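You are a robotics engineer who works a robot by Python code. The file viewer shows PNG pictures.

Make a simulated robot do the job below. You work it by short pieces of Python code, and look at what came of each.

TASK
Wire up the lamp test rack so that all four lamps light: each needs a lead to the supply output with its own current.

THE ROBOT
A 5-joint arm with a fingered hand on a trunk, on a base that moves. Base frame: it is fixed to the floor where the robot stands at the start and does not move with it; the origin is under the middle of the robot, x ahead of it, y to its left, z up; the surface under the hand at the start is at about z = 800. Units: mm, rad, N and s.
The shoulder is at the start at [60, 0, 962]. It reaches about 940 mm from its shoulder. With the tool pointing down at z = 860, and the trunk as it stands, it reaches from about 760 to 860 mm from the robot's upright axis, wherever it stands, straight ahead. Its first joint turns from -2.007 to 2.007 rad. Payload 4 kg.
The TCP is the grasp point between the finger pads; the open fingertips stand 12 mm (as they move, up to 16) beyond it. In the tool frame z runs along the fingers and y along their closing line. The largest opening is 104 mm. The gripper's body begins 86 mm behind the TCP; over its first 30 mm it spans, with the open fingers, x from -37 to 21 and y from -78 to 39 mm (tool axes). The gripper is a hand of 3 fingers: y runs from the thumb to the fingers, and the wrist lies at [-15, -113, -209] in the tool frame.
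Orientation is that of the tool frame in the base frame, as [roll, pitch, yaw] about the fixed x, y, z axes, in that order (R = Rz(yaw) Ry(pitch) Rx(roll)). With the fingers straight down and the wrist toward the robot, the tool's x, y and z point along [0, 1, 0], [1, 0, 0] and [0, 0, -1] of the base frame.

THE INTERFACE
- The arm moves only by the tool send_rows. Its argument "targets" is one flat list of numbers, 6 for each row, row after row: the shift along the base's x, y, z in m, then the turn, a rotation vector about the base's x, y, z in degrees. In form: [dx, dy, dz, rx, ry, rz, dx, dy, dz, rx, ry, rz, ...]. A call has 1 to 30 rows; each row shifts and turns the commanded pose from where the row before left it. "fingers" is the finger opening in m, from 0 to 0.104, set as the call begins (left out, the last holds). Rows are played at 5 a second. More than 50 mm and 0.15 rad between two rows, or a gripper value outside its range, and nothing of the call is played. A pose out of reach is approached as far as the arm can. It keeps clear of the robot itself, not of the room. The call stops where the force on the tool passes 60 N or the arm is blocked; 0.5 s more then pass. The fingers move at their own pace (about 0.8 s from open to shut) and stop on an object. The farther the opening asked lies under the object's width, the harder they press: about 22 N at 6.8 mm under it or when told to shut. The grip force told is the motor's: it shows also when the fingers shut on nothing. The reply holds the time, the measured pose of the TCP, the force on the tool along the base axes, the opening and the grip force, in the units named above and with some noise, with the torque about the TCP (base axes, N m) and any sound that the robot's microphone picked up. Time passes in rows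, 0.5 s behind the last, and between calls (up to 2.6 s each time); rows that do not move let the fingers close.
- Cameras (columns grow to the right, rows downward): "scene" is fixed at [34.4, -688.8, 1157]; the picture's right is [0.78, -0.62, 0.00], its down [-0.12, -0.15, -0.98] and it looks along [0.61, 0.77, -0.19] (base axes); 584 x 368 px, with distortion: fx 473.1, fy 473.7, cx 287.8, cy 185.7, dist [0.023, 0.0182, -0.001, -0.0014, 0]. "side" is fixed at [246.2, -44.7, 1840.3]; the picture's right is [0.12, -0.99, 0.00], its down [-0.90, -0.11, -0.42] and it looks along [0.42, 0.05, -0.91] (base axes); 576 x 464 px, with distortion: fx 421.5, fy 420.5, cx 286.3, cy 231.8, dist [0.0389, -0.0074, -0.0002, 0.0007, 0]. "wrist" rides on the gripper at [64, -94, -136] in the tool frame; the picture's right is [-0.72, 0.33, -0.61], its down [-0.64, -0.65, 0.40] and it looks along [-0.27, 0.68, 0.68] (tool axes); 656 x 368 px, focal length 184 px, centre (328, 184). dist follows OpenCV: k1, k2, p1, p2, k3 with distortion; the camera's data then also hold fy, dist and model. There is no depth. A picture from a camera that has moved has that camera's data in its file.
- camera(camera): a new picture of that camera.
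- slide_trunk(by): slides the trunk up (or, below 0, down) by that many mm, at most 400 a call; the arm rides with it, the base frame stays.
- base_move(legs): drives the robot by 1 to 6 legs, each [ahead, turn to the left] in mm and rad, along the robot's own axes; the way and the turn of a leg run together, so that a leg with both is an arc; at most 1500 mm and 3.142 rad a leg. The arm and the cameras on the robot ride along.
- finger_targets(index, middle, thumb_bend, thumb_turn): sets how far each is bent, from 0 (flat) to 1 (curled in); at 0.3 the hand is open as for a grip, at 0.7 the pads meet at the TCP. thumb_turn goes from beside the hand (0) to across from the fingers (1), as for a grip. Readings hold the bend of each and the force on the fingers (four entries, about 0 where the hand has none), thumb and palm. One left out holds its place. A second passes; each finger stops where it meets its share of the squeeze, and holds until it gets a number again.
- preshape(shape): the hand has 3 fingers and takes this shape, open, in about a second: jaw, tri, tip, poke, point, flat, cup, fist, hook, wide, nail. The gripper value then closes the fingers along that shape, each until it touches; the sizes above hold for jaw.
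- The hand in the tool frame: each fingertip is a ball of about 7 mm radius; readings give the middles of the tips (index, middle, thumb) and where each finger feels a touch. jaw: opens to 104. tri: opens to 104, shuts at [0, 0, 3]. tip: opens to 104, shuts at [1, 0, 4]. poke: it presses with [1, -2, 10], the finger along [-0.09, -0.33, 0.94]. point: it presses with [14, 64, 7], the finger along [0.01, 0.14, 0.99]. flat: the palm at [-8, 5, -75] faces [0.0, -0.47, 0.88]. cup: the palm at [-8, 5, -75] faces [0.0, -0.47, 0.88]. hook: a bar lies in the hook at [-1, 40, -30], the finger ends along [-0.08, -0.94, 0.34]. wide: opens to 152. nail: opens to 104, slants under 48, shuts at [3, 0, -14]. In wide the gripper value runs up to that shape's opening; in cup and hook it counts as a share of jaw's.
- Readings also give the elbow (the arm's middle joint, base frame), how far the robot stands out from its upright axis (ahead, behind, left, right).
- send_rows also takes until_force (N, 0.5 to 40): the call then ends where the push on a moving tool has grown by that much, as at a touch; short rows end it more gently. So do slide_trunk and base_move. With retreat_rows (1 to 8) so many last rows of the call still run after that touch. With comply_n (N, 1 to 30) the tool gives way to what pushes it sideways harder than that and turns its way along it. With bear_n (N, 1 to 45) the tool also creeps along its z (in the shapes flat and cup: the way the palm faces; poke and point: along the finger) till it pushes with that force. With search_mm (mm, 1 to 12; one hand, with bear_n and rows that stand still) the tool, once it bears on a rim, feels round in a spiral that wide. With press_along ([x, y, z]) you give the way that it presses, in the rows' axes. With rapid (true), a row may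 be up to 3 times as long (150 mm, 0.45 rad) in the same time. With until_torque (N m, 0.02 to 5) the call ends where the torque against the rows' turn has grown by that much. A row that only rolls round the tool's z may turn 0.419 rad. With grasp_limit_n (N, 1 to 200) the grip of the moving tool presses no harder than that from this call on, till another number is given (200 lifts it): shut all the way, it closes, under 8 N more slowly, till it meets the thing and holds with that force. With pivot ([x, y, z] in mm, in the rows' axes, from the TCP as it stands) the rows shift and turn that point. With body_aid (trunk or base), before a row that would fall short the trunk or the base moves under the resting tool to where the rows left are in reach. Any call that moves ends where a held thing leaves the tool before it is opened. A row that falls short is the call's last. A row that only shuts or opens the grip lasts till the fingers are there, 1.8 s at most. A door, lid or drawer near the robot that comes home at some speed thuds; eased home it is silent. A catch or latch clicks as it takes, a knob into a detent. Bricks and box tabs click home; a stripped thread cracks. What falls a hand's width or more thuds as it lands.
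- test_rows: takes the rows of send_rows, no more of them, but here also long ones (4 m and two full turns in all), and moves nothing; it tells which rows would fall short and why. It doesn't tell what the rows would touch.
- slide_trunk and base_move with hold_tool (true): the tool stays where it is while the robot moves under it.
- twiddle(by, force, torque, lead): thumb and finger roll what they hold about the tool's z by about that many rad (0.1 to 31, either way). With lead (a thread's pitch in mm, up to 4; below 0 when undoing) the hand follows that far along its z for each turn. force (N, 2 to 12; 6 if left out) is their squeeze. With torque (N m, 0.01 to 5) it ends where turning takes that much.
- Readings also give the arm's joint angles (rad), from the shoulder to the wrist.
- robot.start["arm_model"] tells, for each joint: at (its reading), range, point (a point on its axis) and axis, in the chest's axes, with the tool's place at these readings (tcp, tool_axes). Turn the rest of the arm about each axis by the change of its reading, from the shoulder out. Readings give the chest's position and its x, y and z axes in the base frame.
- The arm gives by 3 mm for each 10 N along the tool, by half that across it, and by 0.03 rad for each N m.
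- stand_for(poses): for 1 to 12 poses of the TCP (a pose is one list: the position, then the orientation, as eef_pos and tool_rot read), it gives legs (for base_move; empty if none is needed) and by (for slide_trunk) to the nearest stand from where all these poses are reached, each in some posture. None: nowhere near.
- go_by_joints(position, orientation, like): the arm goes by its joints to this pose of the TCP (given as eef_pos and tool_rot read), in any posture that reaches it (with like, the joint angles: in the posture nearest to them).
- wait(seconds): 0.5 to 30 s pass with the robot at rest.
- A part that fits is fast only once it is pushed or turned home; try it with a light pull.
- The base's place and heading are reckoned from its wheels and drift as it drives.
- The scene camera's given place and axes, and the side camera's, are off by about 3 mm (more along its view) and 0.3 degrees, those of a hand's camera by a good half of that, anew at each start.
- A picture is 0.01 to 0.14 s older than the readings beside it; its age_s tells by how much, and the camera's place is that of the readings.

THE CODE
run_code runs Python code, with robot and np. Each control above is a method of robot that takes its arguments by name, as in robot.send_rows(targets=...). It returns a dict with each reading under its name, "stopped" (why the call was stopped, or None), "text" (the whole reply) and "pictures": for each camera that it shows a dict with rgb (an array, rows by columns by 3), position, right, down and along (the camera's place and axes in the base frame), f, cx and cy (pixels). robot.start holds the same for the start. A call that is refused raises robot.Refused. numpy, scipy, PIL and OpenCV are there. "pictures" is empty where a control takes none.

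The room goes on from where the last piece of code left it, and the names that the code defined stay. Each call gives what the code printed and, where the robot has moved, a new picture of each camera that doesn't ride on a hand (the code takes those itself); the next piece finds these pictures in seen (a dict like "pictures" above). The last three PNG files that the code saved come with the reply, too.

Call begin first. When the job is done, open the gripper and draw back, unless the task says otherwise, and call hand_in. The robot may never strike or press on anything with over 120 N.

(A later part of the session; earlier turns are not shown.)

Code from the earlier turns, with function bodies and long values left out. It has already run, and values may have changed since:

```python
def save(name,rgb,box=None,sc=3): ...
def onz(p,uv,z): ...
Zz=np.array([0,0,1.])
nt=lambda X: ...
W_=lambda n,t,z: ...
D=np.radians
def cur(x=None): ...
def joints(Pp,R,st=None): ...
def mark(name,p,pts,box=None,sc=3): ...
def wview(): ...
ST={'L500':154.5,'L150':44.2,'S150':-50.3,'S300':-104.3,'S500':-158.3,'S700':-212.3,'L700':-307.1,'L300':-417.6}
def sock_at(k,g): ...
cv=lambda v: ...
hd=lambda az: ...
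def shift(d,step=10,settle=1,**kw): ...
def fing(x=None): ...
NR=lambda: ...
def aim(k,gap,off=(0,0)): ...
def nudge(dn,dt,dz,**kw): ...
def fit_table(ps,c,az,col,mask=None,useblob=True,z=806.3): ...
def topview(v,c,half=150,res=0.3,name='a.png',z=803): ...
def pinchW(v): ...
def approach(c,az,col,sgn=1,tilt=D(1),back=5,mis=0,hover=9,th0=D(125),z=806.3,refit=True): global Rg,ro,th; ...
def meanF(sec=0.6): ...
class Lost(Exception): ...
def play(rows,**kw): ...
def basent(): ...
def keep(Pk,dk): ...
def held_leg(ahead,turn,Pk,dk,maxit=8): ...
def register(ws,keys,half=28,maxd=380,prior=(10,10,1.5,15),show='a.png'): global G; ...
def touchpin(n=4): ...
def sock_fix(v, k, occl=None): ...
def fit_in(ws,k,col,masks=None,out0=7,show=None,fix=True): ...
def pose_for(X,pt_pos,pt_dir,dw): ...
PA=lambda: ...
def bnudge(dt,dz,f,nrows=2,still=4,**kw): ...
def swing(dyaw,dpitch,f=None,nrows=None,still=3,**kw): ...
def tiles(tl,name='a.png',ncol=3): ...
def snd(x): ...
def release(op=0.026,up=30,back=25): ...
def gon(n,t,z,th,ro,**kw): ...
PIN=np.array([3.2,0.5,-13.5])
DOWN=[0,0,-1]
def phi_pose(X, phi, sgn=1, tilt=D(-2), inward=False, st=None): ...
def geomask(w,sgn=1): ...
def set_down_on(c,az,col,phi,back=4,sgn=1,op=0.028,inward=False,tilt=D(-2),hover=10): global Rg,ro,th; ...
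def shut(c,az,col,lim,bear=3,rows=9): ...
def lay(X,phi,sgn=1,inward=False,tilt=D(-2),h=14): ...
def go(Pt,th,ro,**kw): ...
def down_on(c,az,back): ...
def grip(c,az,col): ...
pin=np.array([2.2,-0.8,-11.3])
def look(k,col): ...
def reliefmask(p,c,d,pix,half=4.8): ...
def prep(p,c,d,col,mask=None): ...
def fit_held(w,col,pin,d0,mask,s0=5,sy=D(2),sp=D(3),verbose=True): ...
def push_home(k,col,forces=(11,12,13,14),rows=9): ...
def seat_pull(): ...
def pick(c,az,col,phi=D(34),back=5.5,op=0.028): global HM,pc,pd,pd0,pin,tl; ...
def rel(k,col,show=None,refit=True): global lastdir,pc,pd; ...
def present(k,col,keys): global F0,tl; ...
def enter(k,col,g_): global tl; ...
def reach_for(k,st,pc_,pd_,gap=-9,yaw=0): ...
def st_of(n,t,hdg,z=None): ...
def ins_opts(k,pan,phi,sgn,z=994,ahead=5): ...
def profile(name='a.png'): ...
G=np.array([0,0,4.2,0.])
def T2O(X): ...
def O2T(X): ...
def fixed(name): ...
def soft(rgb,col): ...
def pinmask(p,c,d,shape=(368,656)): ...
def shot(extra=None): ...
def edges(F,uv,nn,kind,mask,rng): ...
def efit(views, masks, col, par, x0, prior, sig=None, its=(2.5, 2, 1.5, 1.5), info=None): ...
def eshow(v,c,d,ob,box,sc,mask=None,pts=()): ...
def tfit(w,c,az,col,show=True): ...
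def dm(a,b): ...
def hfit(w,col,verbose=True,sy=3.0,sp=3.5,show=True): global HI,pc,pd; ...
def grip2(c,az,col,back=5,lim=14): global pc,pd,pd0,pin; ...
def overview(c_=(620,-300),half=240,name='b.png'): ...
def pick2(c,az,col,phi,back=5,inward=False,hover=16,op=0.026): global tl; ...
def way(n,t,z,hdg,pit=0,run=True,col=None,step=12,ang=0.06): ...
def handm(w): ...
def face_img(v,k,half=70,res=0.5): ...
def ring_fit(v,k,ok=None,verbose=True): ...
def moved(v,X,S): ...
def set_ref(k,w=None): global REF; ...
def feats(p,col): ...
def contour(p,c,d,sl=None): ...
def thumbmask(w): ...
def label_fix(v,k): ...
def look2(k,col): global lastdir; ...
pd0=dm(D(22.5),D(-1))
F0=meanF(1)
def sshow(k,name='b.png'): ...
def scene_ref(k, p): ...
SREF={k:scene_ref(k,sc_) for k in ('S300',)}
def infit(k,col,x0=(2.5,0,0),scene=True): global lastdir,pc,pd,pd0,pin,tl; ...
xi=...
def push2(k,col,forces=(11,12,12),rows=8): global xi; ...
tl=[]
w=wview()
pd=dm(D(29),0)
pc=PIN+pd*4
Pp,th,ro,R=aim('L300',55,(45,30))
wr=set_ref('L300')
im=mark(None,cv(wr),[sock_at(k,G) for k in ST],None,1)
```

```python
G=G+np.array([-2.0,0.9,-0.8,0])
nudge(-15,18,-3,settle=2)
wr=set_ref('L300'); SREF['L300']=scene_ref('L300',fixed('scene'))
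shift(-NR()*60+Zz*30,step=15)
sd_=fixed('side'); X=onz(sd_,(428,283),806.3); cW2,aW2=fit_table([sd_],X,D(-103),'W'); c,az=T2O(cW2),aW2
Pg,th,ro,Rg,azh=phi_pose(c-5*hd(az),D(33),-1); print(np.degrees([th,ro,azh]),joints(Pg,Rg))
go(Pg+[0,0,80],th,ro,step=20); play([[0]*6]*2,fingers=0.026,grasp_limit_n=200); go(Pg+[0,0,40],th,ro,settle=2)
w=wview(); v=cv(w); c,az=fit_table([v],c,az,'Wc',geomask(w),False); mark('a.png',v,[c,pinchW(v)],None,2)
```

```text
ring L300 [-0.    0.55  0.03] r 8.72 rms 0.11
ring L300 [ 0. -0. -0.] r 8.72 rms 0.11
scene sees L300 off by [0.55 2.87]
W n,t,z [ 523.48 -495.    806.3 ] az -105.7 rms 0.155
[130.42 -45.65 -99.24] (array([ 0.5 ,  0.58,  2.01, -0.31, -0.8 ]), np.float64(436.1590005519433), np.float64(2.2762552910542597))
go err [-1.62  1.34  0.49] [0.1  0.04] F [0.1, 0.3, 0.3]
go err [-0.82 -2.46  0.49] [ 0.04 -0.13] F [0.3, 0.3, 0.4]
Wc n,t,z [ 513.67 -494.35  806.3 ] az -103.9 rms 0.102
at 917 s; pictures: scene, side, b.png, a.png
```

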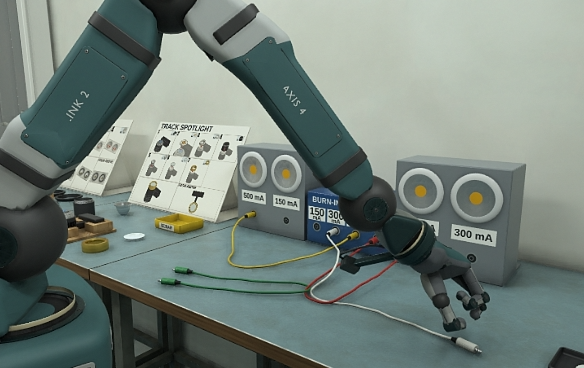

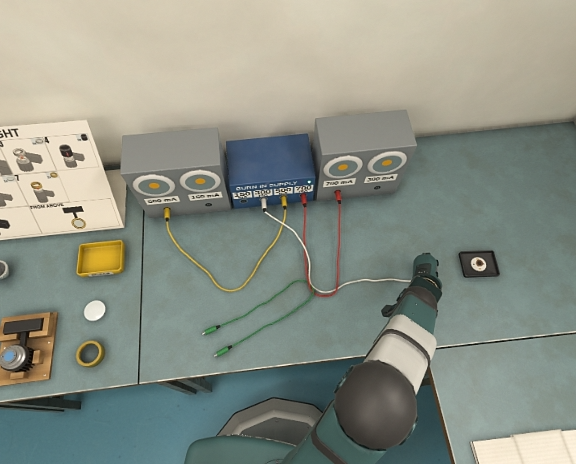

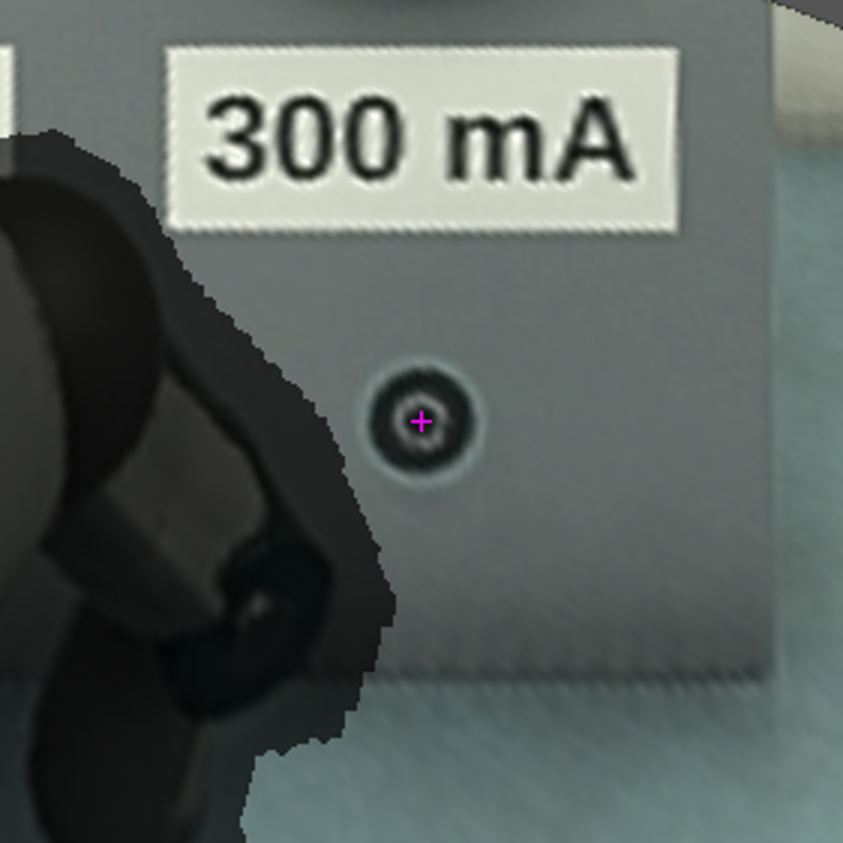

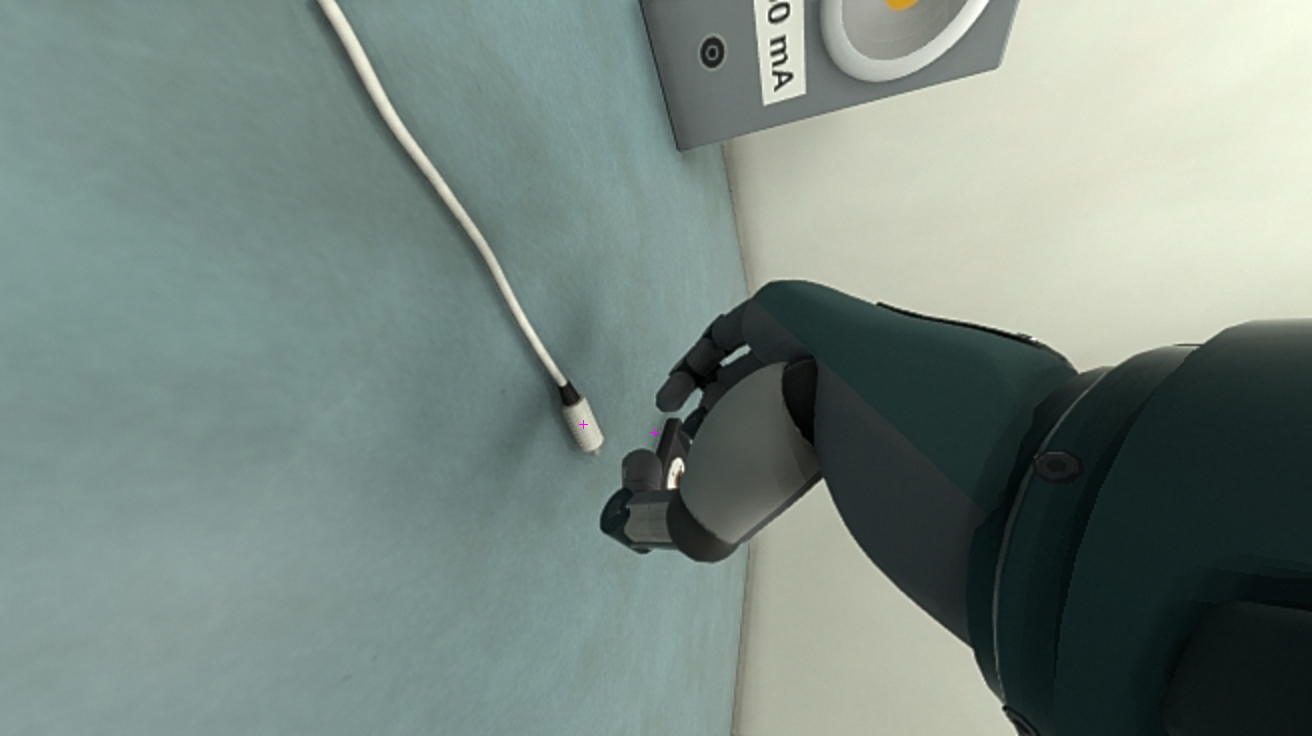

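```python
c,az=pick2(c,az,'W',D(32),back=5)
```

```text
hand heading -99.9 plug -103.9
go err [ 0.65  1.25 -0.64] [-0.18  0.15] F [0.0, 0.9, -0.5]
W [ 513.38 -493.48] az -102.3 rms 0.30 | in tool [ 7.3  -0.46  0.88] phi 31.9 yaw -2.6 ahead 4.2
centre by [ -0.05   0.86 -14.4 ]
open 26.4 grip 0.0 ff [0.0, 0.0, 0.0, 0.0, 1.4, 0.1] tips [[2.0, 20.3, -13.7], [-8.5, -4.3, -46.8], [2.4, -21.9, -15.1]] touch [None, None, [6.7, -21.8, -8.2]] F [-1.2, -0.4, 2.1] Tq [0.01, 0.05, -0.03]
pinch z 808.3
open 8.7 grip 9.1 ff [8.9, 0.1, 0.0, 0.0, 10.5, 0.1] tips [[3.2, 9.9, -14.1], [-8.7, -4.2, -57.9], [1.9, -13.7, -15.1]] touch [[2.3, 5.4, -10.5], None, [2.0, -8.1, -9.9]] F [-0.2, 0.9, 3.6] Tq [0.05, 0.01, -0.02]
W [ 515.68 -495.26] az -100.9 rms 0.25 | in tool [-2.15  2.22 -8.78] phi 32.0 yaw -1.2 ahead 7.0
STOP stopped in row 4: the force on the tool changed by as much as was asked; the commanded pos
open 7.7 grip 9.2 ff [10.6, 0.0, 0.1, 0.0, 10.4, 0.0] tips [[3.2, 9.7, -13.2], [-7.5, -2.4, -59.7], [2.8, -12.5, -15.3]] touch [[2.1, 5.6, -10.1], None, [0.9, -7.6, -10.1]] F [0.3, -0.3, 3.6] Tq [0.06, 0.02, -0.01]
W [ 516.77 -494.28] az -101.5 rms 0.27 | in tool [  0.98   1.3  -11.13] phi 32.0 yaw -1.8 ahead 3.1
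STOP stopped in row 4: the force on the tool changed by as much as was asked; the commanded pos
open 8.1 grip 8.8 ff [9.8, 0.0, 0.0, 0.1, 9.6, 0.1] tips [[2.9, 10.1, -14.6], [-7.9, -3.3, -57.9], [2.6, -12.7, -15.2]] touch [[2.2, 5.5, -10.2], None, [2.0, -8.1, -10.9]] F [0.1, 0.1, 3.2] Tq [0.02, 0.01, -0.02]
W [ 517.75 -491.82] az -101.5 rms 0.31 | in tool [  0.84   0.4  -11.79] phi 31.9 yaw -1.9 ahead 2.9
STOP stopped in row 4: the force on the tool changed by as much as was asked; the commanded pos
open 8.0 grip 9.5 ff [10.2, 0.1, 0.0, 0.0, 10.8, 0.0] tips [[3.5, 10.5, -13.5], [-8.8, -2.2, -58.0], [2.1, -13.1, -15.2]] touch [[1.8, 4.2, -9.8], None, [1.2, -8.4, -10.6]] F [0.3, 0.3, 3.4] Tq [-0.01, -0.05, -0.02]
W [ 516.91 -490.64] az -101.7 rms 0.16 | in tool [  0.42  -0.39 -12.08] phi 31.9 yaw -2.1 ahead 3.1
STOP stopped in row 4: the force on the tool changed by as much as was asked; the commanded pos
Traceback (most recent call last):
  File "code130", line 2, in <module>
    c,az=pick2(c,az,'W',D(32),back=5)
         ~~~~~^^^^^^^^^^^^^^^^^^^^^^^
  File "code114", line 11, in pick2
    return grip2(c,azh,col,back)
  File "code110", line 29, in grip2
    else: raise Lost('no good grip')
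          ^^^^^^^^^^^^^^^^^^^^^^^^^^
Lost: no good grip
at 951 s; pictures: scene, side, a.png
```

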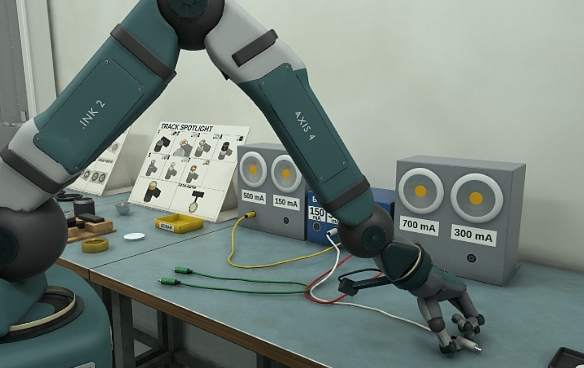

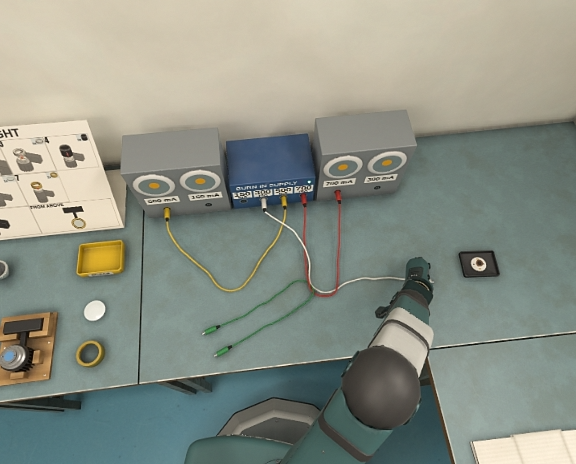

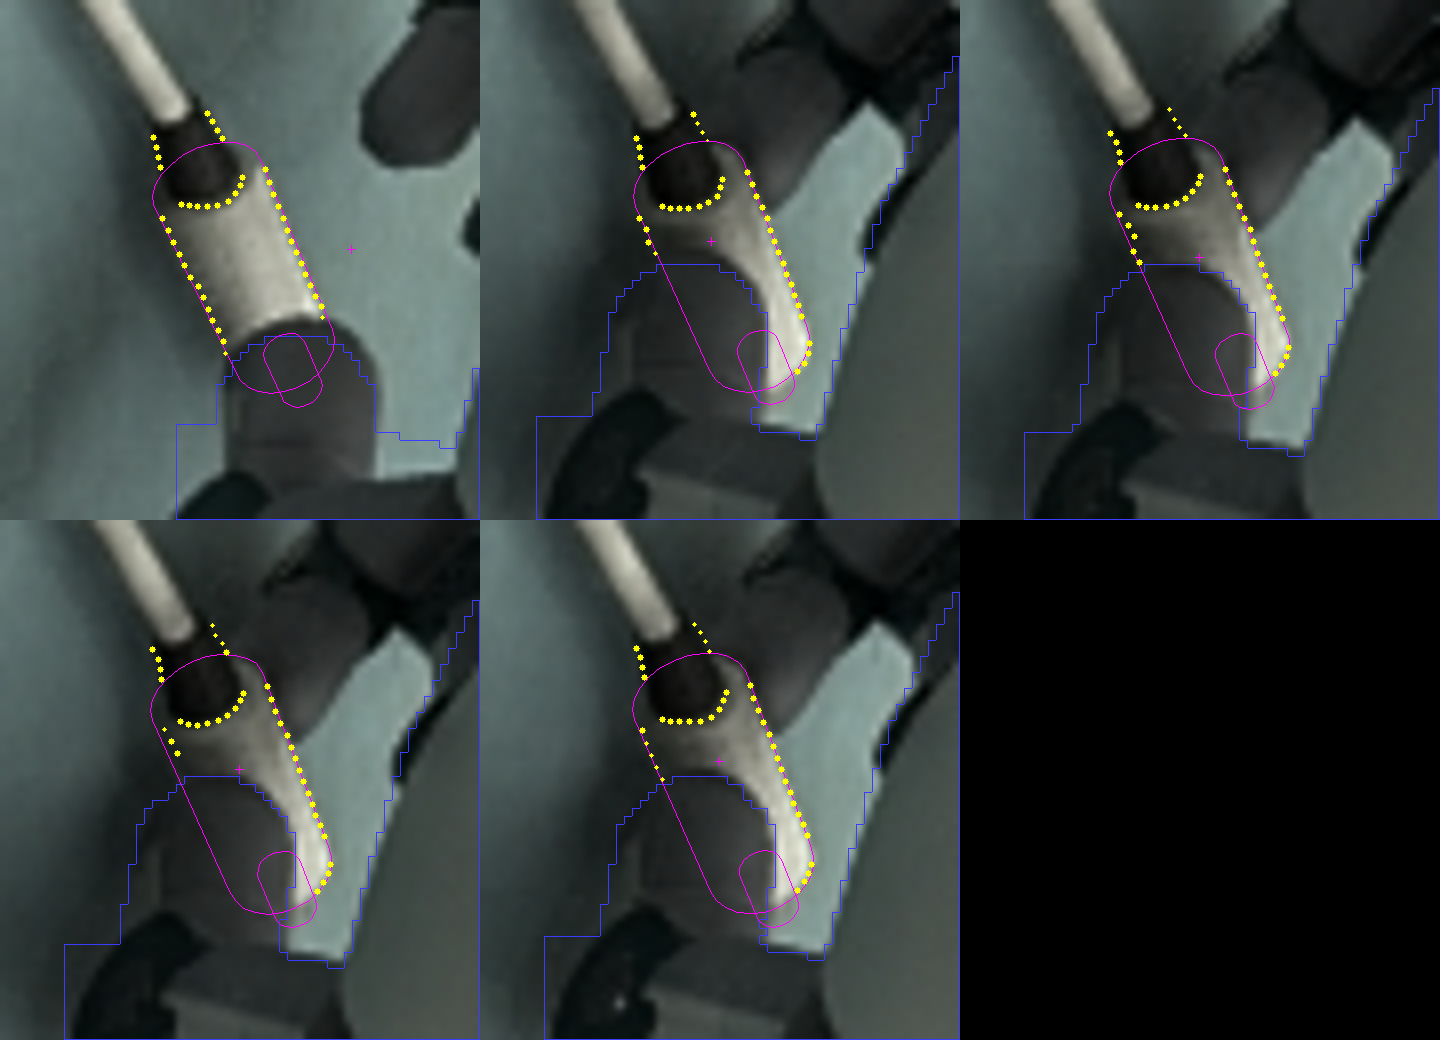

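```python
def grip2(c,az,col,back=5,lim=16,tol=2.4):
    global pc,pd,pd0,pin
    for i in range(4):
        x=play([[0]*6]*9,bear_n=3,press_along=DOWN,fingers=0.0,grasp_limit_n=9); fing()
        c,az,pc0,pdt,v=tfit(wview(),c,az,col); e=(pc0-PIN)@pdt-back
        if abs(pdt[1])<0.06 and abs(e)<tol: break
        play([[0]*6]*3,fingers=0.022); shift([0,0,3],settle=0); d=hd(az)*e; d[2]=0; shift(d,step=2); shift([0,0,-5],step=1.5,settle=0,until_force=2.5)
    else: raise Lost('no good grip')
    pd0=pdt; pc,pd=pc0,pdt; pinG=pc0-pd0*((pc0-PIN)@pd0)
    shift([0,0,6],step=3,settle=0); play([[0]*6]*2,fingers=0.0,grasp_limit_n=lim); shift([0,0,8],step=4); fing()
    pinT=touchpin(3); pin=(pinG+pinT)/2; print('pin by table',pinG,'by touch',pinT)
    hfit(wview(),col); return c,az
tl=[]
try:
    shift([0,0,3],settle=0); shift(-hd(az)*1.5); shift([0,0,-5],step=1.5,settle=0,until_force=2.5)
    c,az=grip2(W_(517,-490,806.3),D(-101.5),'W')
finally: tiles(tl)
```

```text
open 8.8 grip 8.5 ff [9.2, 0.0, 0.1, 0.0, 11.0, 0.0] tips [[3.3, 10.5, -13.6], [-8.3, -1.5, -58.7], [2.0, -13.2, -16.6]] touch [[2.3, 5.2, -10.6], None, [1.4, -8.7, -10.9]] F [-0.9, -0.6, 3.2] Tq [0.02, 0.01, 0.0]
W [ 518.37 -492.47] az -101.1 rms 0.24 | in tool [-3.    1.46 -8.97] phi 31.7 yaw -1.7 ahead 7.6
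STOP stopped in row 4: the force on the tool changed by as much as was asked; the commanded pos
open 8.5 grip 9.2 ff [8.7, 0.1, 0.0, 0.1, 10.1, 0.1] tips [[3.3, 10.8, -13.8], [-8.9, -1.8, -58.1], [1.8, -12.9, -14.6]] touch [[0.9, 5.7, -11.7], None, [1.3, -8.1, -10.6]] F [-0.6, 0.1, 3.8] Tq [0.01, 0.06, 0.01]
W [ 517.52 -490.3 ] az -100.7 rms 0.23 | in tool [ -1.03   0.92 -10.51] phi 31.8 yaw -1.2 ahead 5.2
open 6.6 grip 6.6 ff [6.5, 0.0, 0.0, 0.0, 6.5, 0.0] tips [[2.8, 10.1, -12.8], [-9.0, -3.4, -58.1], [1.5, -14.8, -15.2]] touch [[2.2, 5.2, -10.5], None, [1.1, -8.4, -10.5]] F [0.2, 0.0, -0.6] Tq [0.01, -0.03, 0.01]
pin by table [  3.35   1.02 -13.23] by touch [ 1.63  0.55 -9.9 ]
held c [-1.06  0.59 -9.25] phi 28.8 yaw -1.5 tip [-21.43  -0.03   1.94] ahead 4.2 rms 0.24 sd [0.4 0.5 0.7 0.7 1. ]
at 966 s; pictures: scene, side, a.png
```

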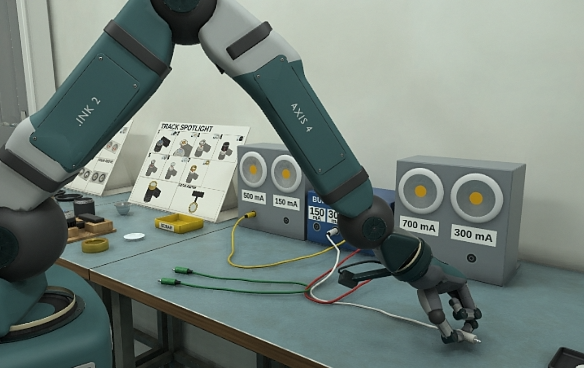

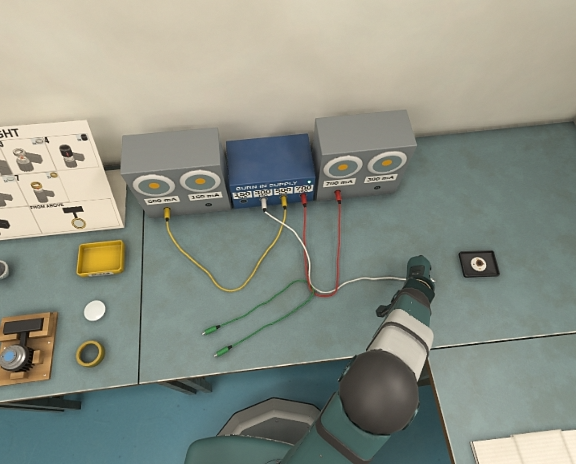

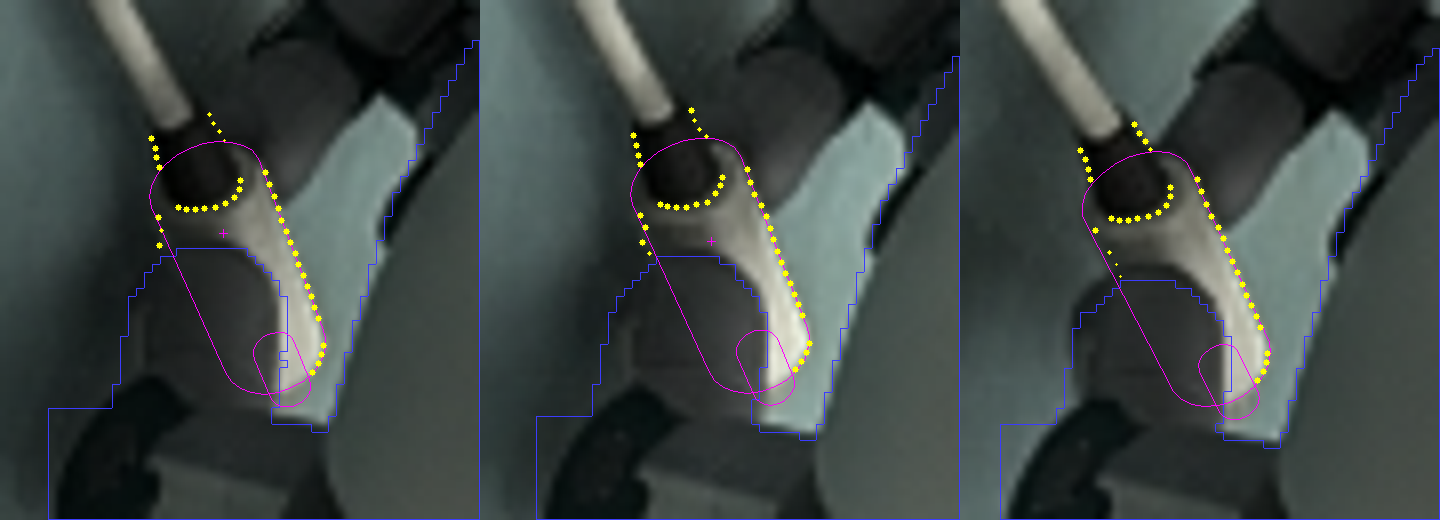

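```python
WP=[(545,-485,850,-88,0),(610,-460,865,-60,0),(665,-435,865,-28,0),(700,-417,858,0,0)]
for p_ in WP: way(*p_,run=False)
tl=[]
try:
    for p_ in WP: way(*p_,col='W',step=10)
finally: tiles(tl,ncol=4); overview()
```

```text
(545, -485, 850, -88, 0) [147. -58.] [ 0.44  0.58  1.7   0.29 -1.01] 514 tilt 16
(610, -460, 865, -60, 0) [156. -82.] [ 0.33  0.69  1.42  0.61 -1.43] 575 tilt 30
(665, -435, 865, -28, 0) [ 158. -111.] [ 0.24  0.78  1.28  0.71 -1.94] 602 tilt 42
(700, -417, 858, 0, 0) [ 156. -139.] [ 0.2   0.79  1.31  0.62 -2.42] 596 tilt 53
go err [ 0.65 -0.6   2.62] [-0.19  0.  ] F [-0.2, 0.5, -0.6]
   6.5 [6.3, 0.1, 0.0, 0.1, 6.1, 0.0] [2.8, 10.1, -12.8] [1.5, -14.8, -15.2]
held c [-1.13  0.5  -9.08] phi 26.2 yaw -1.9 tip [-21.99  -0.27   1.18] ahead 4.4 rms 0.23 sd [0.4 0.5 0.7 0.7 1. ]
go err [ 1.21 -1.04 -4.22] [ 0.08 -0.07] F [0.2, 0.6, 0.3]
   6.5 [6.2, 0.0, 0.0, 0.0, 6.2, 0.0] [2.8, 10.1, -12.8] [1.5, -14.8, -15.2]
held c [-0.94  0.23 -9.15] phi 24.6 yaw -2.8 tip [-22.04  -0.92   0.53] ahead 4.1 rms 0.18 sd [0.4 0.5 0.7 0.8 1. ]
go err [-1.75  0.13  0.62] [ 0.13 -0.2 ] F [0.4, -0.1, 0.0]
   6.5 [6.2, 0.0, 0.0, 0.0, 6.1, 0.0] [2.8, 10.1, -12.8] [1.5, -14.8, -15.2]
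held c [-0.79  0.18 -9.29] phi 25.1 yaw -2.4 tip [-21.83  -0.78   0.55] ahead 4.0 rms 0.19 sd [0.5 0.6 0.7 0.8 1. ]
go err [-1.87  0.52 -0.91] [-0.35 -0.1 ] F [0.6, 1.0, 1.3]
   6.5 [6.2, 0.1, 0.0, 0.1, 6.2, 0.0] [2.8, 10.1, -12.8] [1.5, -14.8, -15.2]
held c [-0.94  0.1  -9.09] phi 25.1 yaw -3.1 tip [-21.96  -1.17   0.78] ahead 4.2 rms 0.20 sd [0.5 0.6 0.7 0.8 1. ]
at 978 s; pictures: scene, side, a.png, b.png
```

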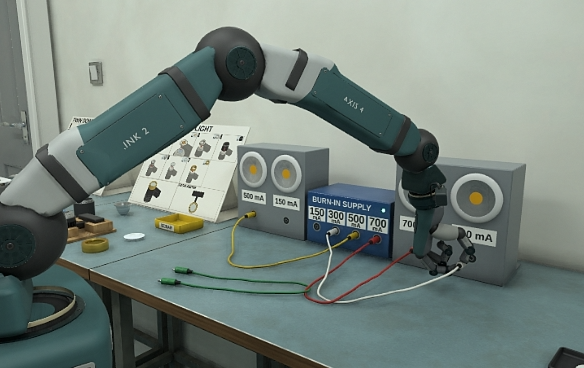

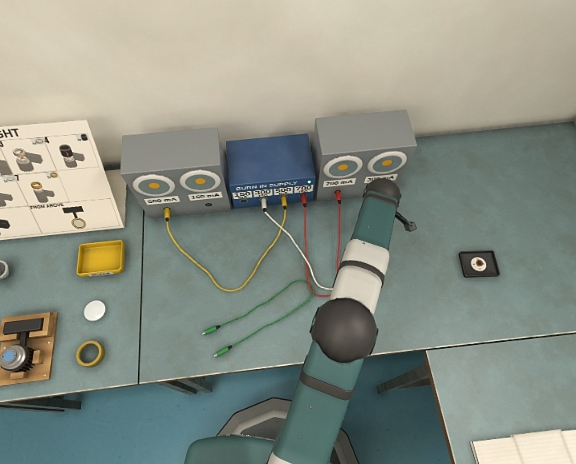

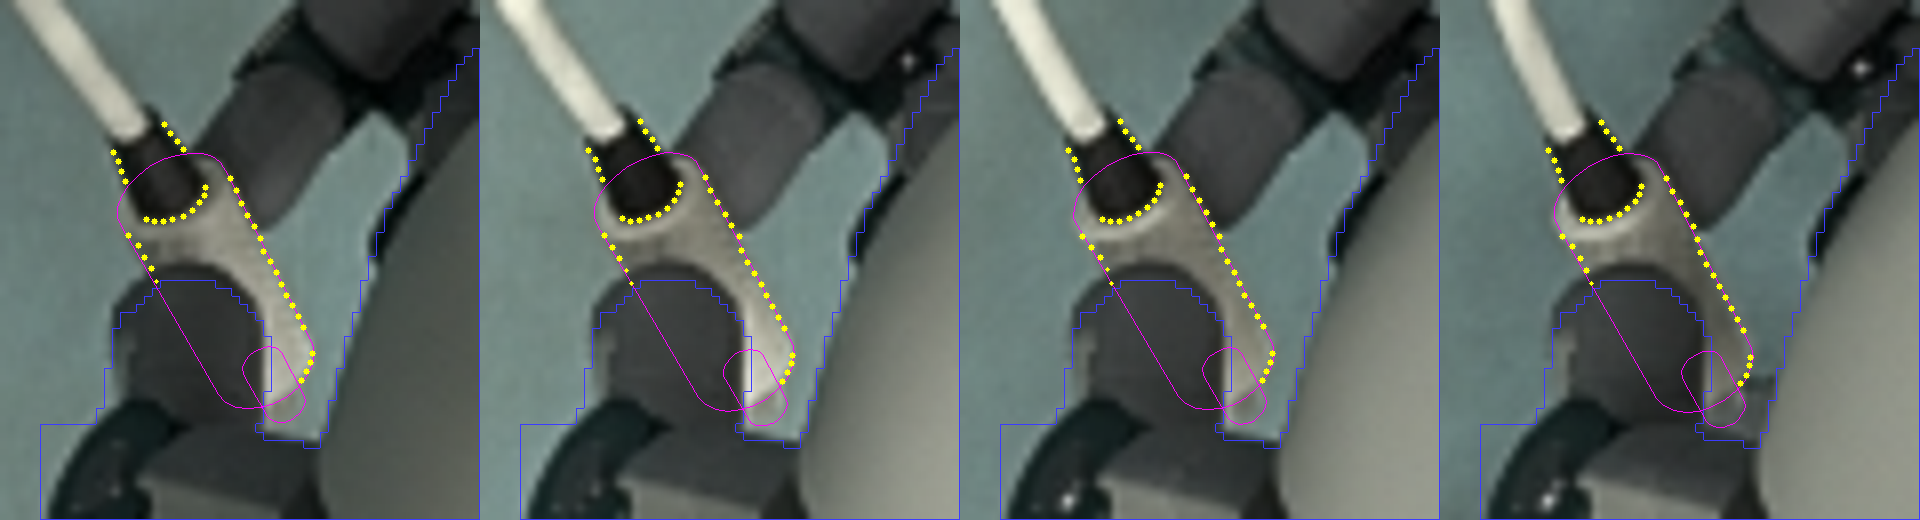

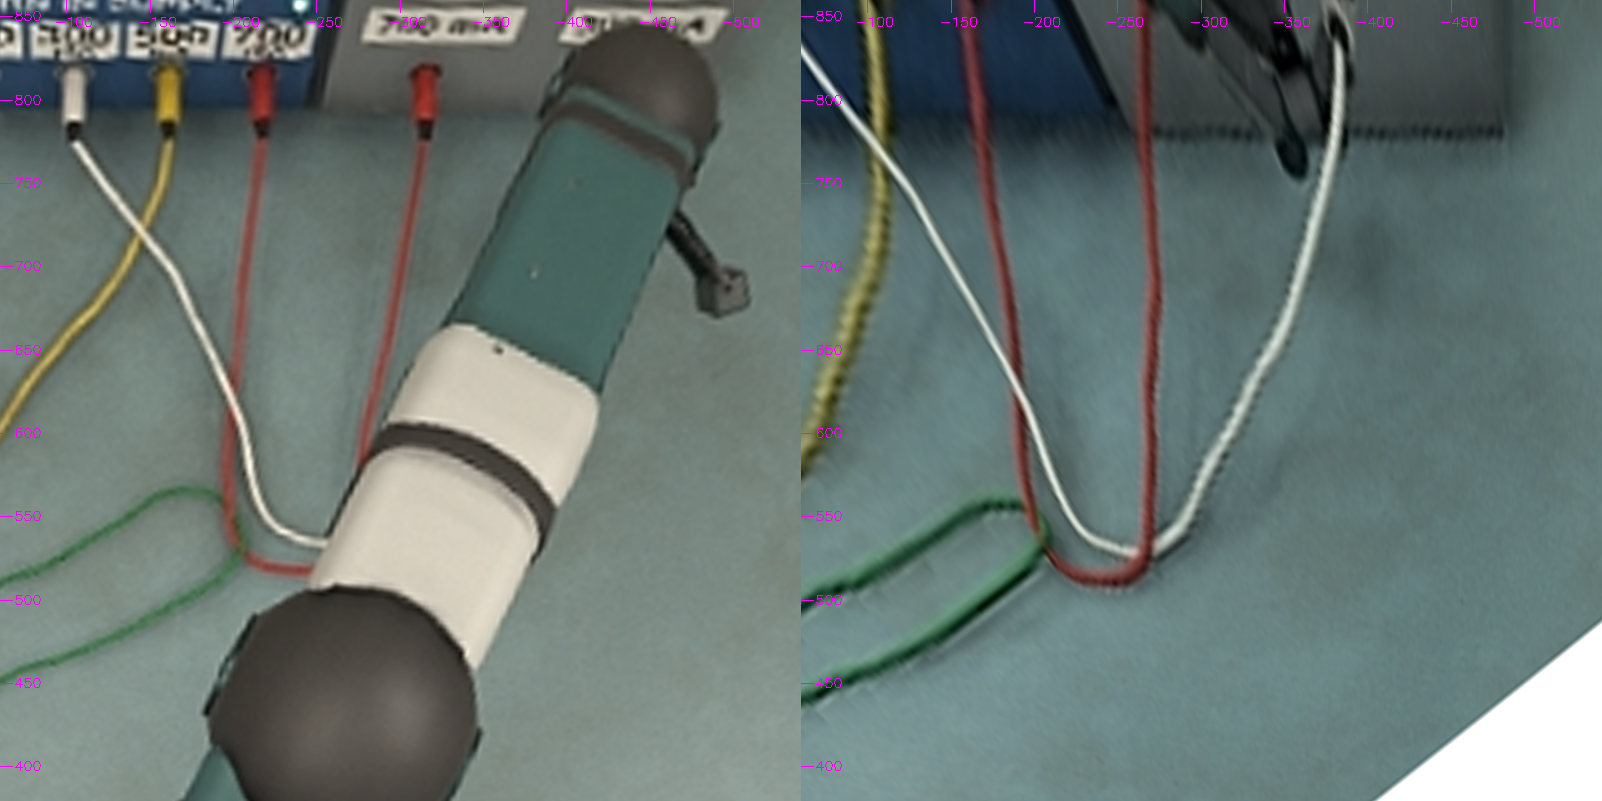

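```python
def present2(k,col):
    global tl,F0,pd0
    pd0=pd.copy(); tl=[]
    Pp,th,ro,R=aim(k,-9); print('reach %.0f tilt %.0f'%(joints(Pp,R)[1],np.degrees(np.arcsin(-R[2,1])))); assert joints(Pp,R)[1]<690
    try:
        Pp,th,ro,R=aim(k,32,(0,3)); go(Pp,th,ro,step=8,ang=0.05,settle=2); look2(k,col)
        Pp,th,ro,R=aim(k,14); go(Pp,th,ro,step=6,ang=0.04,settle=2); g_,et,ez=look2(k,col)
        nudge(g_-8,et*0.8,ez*0.8,step=4,settle=2); g_,et,ez=look2(k,col)
        nudge(g_-4,et*0.7,ez*0.7,step=4,settle=2); g_,et,ez=look2(k,col)
        for i in range(2):
            if np.hypot(et,ez)>0.8: nudge(0,et*0.6,ez*0.6,settle=2); g_,et,ez=look2(k,col)
    finally: tiles(tl)
    F0=meanF(0.6); fing(); return g_,et,ez
r_=present2('L300','W'); sshow('L300')
```

```text
reach 668 tilt 49
go err [ 0.29 -1.09  0.7 ] [0.02 0.09] F [0.9, -0.2, 0.2]
gap 31.6 sock-tip t 3.3 z -4.8 | if on face: t 3.9 z 26.9 | fix [ 0.3 -1.7  0.8] (13499, 0.16) | yaw 0.8 pitch 0.2 | tip tool [-22.1  -1.1   0.2] ahead 4.1
go err [ 0.9  -0.16 -0.2 ] [ 0.1  -0.13] F [0.1, 0.4, -0.1]
gap 13.3 sock-tip t 1.8 z -0.5 | if on face: t 1.9 z 13.0 | fix [-0.1 -1.2  0.1] (10982, 0.2) | yaw 0.8 pitch -0.3 | tip tool [-22.1  -0.8  -0.2] ahead 3.9
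gap 8.1 sock-tip t -0.8 z -0.1 | if on face: t -0.7 z 8.1 | fix [-0.1 -1.4  0.2] (10619, 0.21) | yaw 0.9 pitch -0.4 | tip tool [-22.   -0.8  -0.1] ahead 3.8
gap 3.7 sock-tip t 0.4 z -0.7 | if on face: t 0.4 z 3.0 | fix [-0.1 -1.7  0.4] (9782, 0.28) | yaw 1.2 pitch 0.8 | tip tool [-22.4  -1.3  -0.5] ahead 4.1
open 6.5 grip 7.8 ff [7.6, 0.0, 0.1, 0.0, 7.4, 0.0] tips [[2.2, 9.7, -13.5], [-9.2, -3.2, -59.4], [2.5, -13.9, -14.7]] touch [[1.3, 4.0, -9.9], None, [1.2, -7.7, -9.9]] F [0.6, -0.3, 0.1] Tq [-0.03, 0.02, -0.03]
at 983 s; pictures: scene, side, a.png, b.png
```

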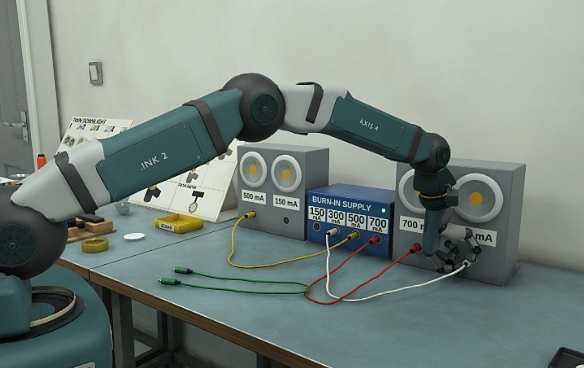

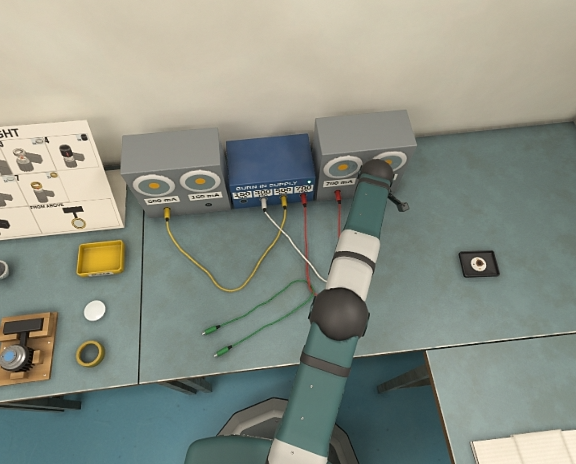

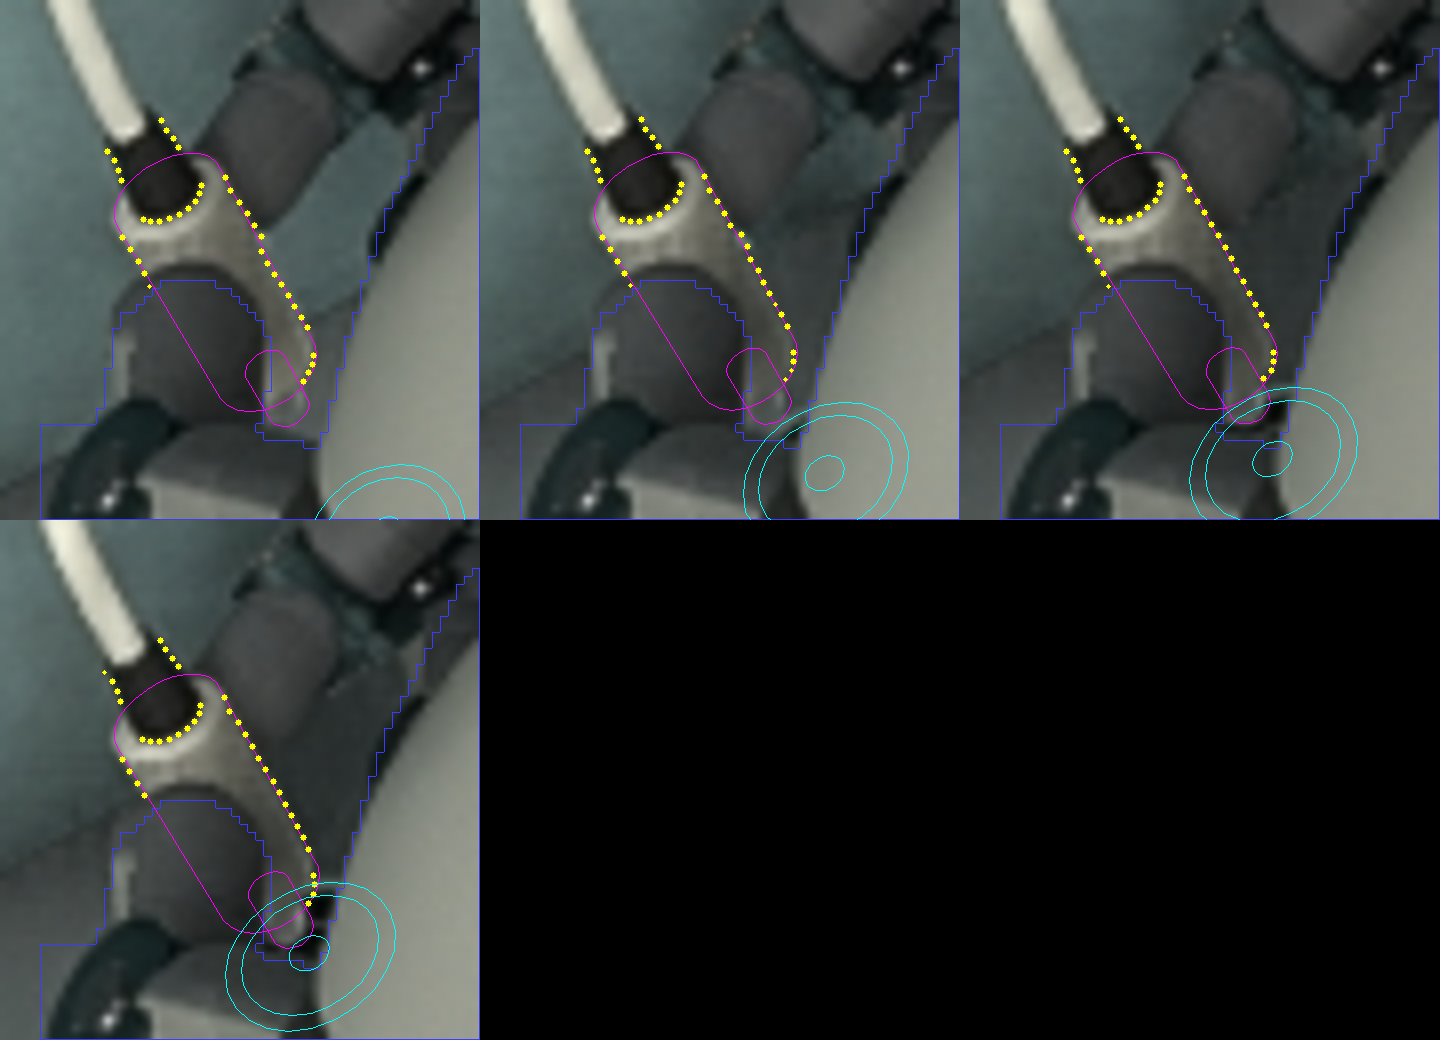

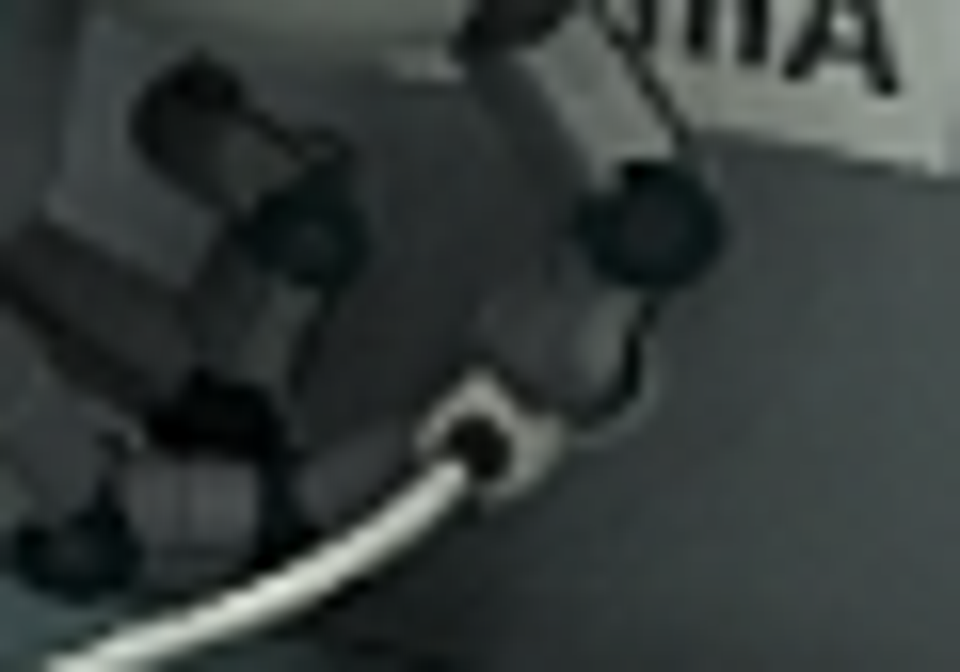

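```python
def enter2(k,col,g_):
    global tl,xi
    tl=[]; p0=cur()[0]
    try:
        x=nudge(g_+5,0,0,step=0.7,settle=0,until_force=3.0); fing(); print(meanF()-F0,nt(cur()[0]-p0)); look2(k,col); xi=infit(k,col,(2,0,0))
    finally: tiles(tl)
enter2('L300','W',r_[0])
```

```text
STOP stopped in row 10: the force on the tool changed by as much as was asked; the commanded po
open 6.6 grip 15.9 ff [13.4, 0.0, 0.0, 0.0, 13.2, 0.0] tips [[2.8, 9.1, -12.0], [-9.2, -3.2, -59.4], [2.5, -13.9, -14.7]] touch [[-0.1, 4.5, -9.3], None, [0.9, -8.3, -8.9]] F [-0.7, -1.0, 0.4] Tq [0.01, -0.02, 0.0]
[ 0.   -0.41 -1.1 ] [ 4.24  0.53 -0.1 ]
gap -0.9 sock-tip t -0.8 z -2.4 | if on face: t -0.8 z -3.3 | fix [-0.1 -1.7  0.5] (8805, 0.39) | yaw 2.2 pitch 2.9 | tip tool [-22.4  -1.7  -1.7] ahead 3.7
in 2.8 yaw 2.1 pitch 3.0 [0.6 0.2 1.5] sd [0.6 0.4 1.2] rms 0.17
   phi 21.0 ahead 4.4
at 986 s; pictures: scene, side, a.png
```

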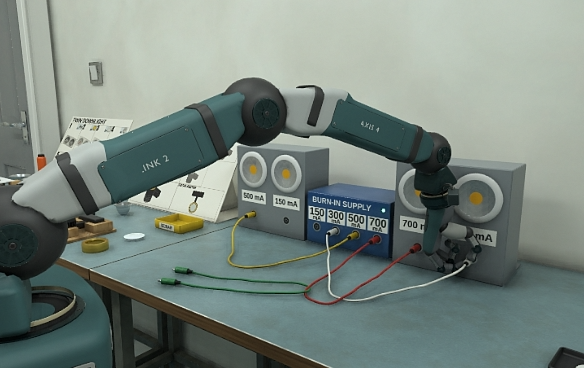

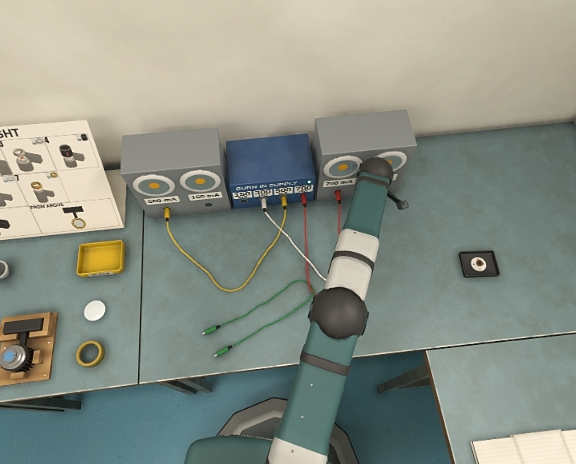

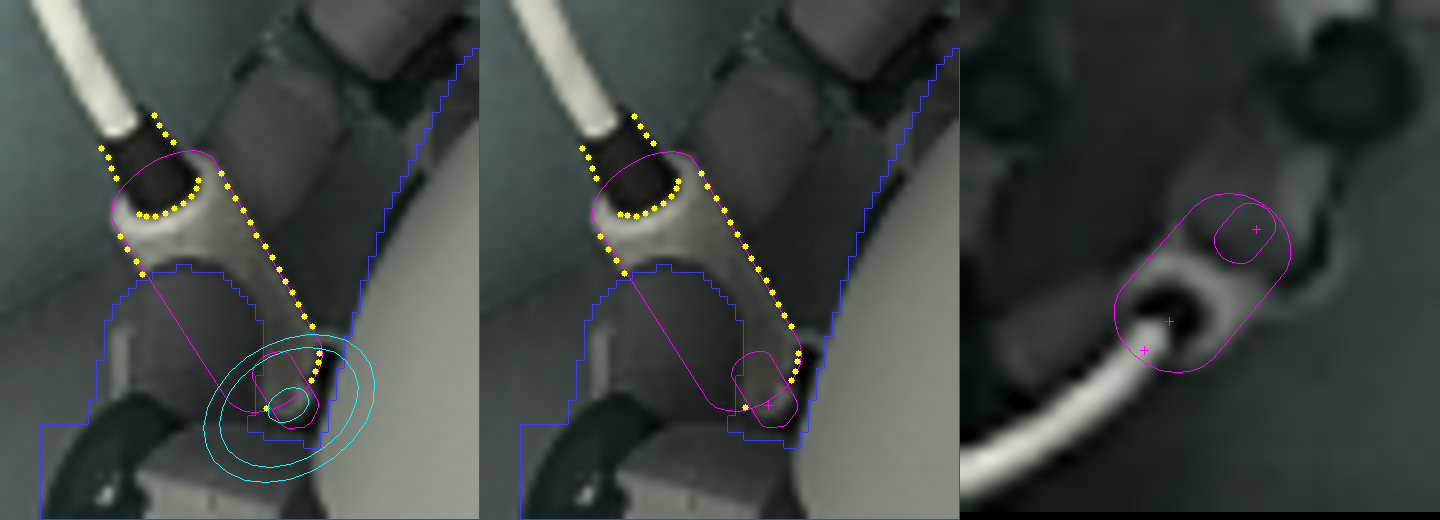

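```python
tl=[]
try:
    x=swing(-2.0,-1.5,4); fing(); print(meanF()-F0); xi=infit('L300','W',(2.8,0.5,2))
    assert abs(xi[1])<2.5 and abs(xi[2]-2)<2.5
    play([[0]*6],fingers=0.0,grasp_limit_n=19)
    ok=push2('L300','W',(11,12,12)); print(ok)
finally: tiles(tl,ncol=4)
```

```text
open 6.8 grip 15.8 ff [9.8, 0.0, 0.1, 0.0, 10.1, 0.0] tips [[2.9, 9.8, -13.8], [-9.5, -2.5, -58.7], [3.0, -12.6, -14.8]] touch [[1.2, 5.1, -10.0], None, [1.3, -7.5, -10.1]] F [-3.5, -1.5, -0.6] Tq [0.01, 0.0, -0.04]
[-4.54 -0.01 -1.7 ]
in 4.5 yaw -0.0 pitch 3.0 [0.6 0.2 2.1] sd [0.6 0.5 1.3] rms 0.22
   phi 20.6 ahead 3.7
[] [-9.9 -0.  -2.1] moved [ 1.7 -1.4 -0.3] 6.6 [17.3, 0.0, 0.0, 0.0, 16.9, 0.0] [[3.3, 9.3, -13.8], [-9.5, -2.5, -58.7], [3.2, -12.5, -15.4]] [[-0.2, 4.9, -9.4], None, [1.7, -8.1, -9.1]]
in 6.0 yaw 0.4 pitch 2.7 [0.6 0.2 1.4] sd [0.6 0.5 1.4] rms 0.20
   phi 20.3 ahead 2.6
[] [-10.2   1.5  -0.2] moved [ 3.   0.5 -0.9] 6.6 [17.8, 0.0, 0.1, 0.0, 18.0, 0.0] [[3.3, 9.3, -13.8], [-9.5, -2.5, -58.7], [3.2, -12.5, -15.4]] [[-0.2, 4.9, -9.0], None, [1.8, -8.0, -8.6]]
in 7.1 yaw 1.4 pitch 3.3 [0.7 0.2 1.4] sd [0.6 0.5 1.4] rms 0.21
   phi 19.3 ahead 1.8
['heard: snap'] [-9.9  0.3  0.2] moved [2.3 0.1 0.2] 6.6 [17.8, 0.0, 0.1, 0.0, 19.1, 0.1] [[4.6, 8.6, -13.3], [-9.5, -2.5, -58.7], [3.2, -12.5, -15.4]] [[0.3, 5.2, -9.2], None, [1.0, -7.8, -8.5]]
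in 9.1 yaw 1.5 pitch 1.1 [0.5 0.1 0.8] sd [0.6 0.5 1.4] rms 0.20
   phi 20.8 ahead 1.3
True
at 995 s; pictures: scene, side, a.png
```

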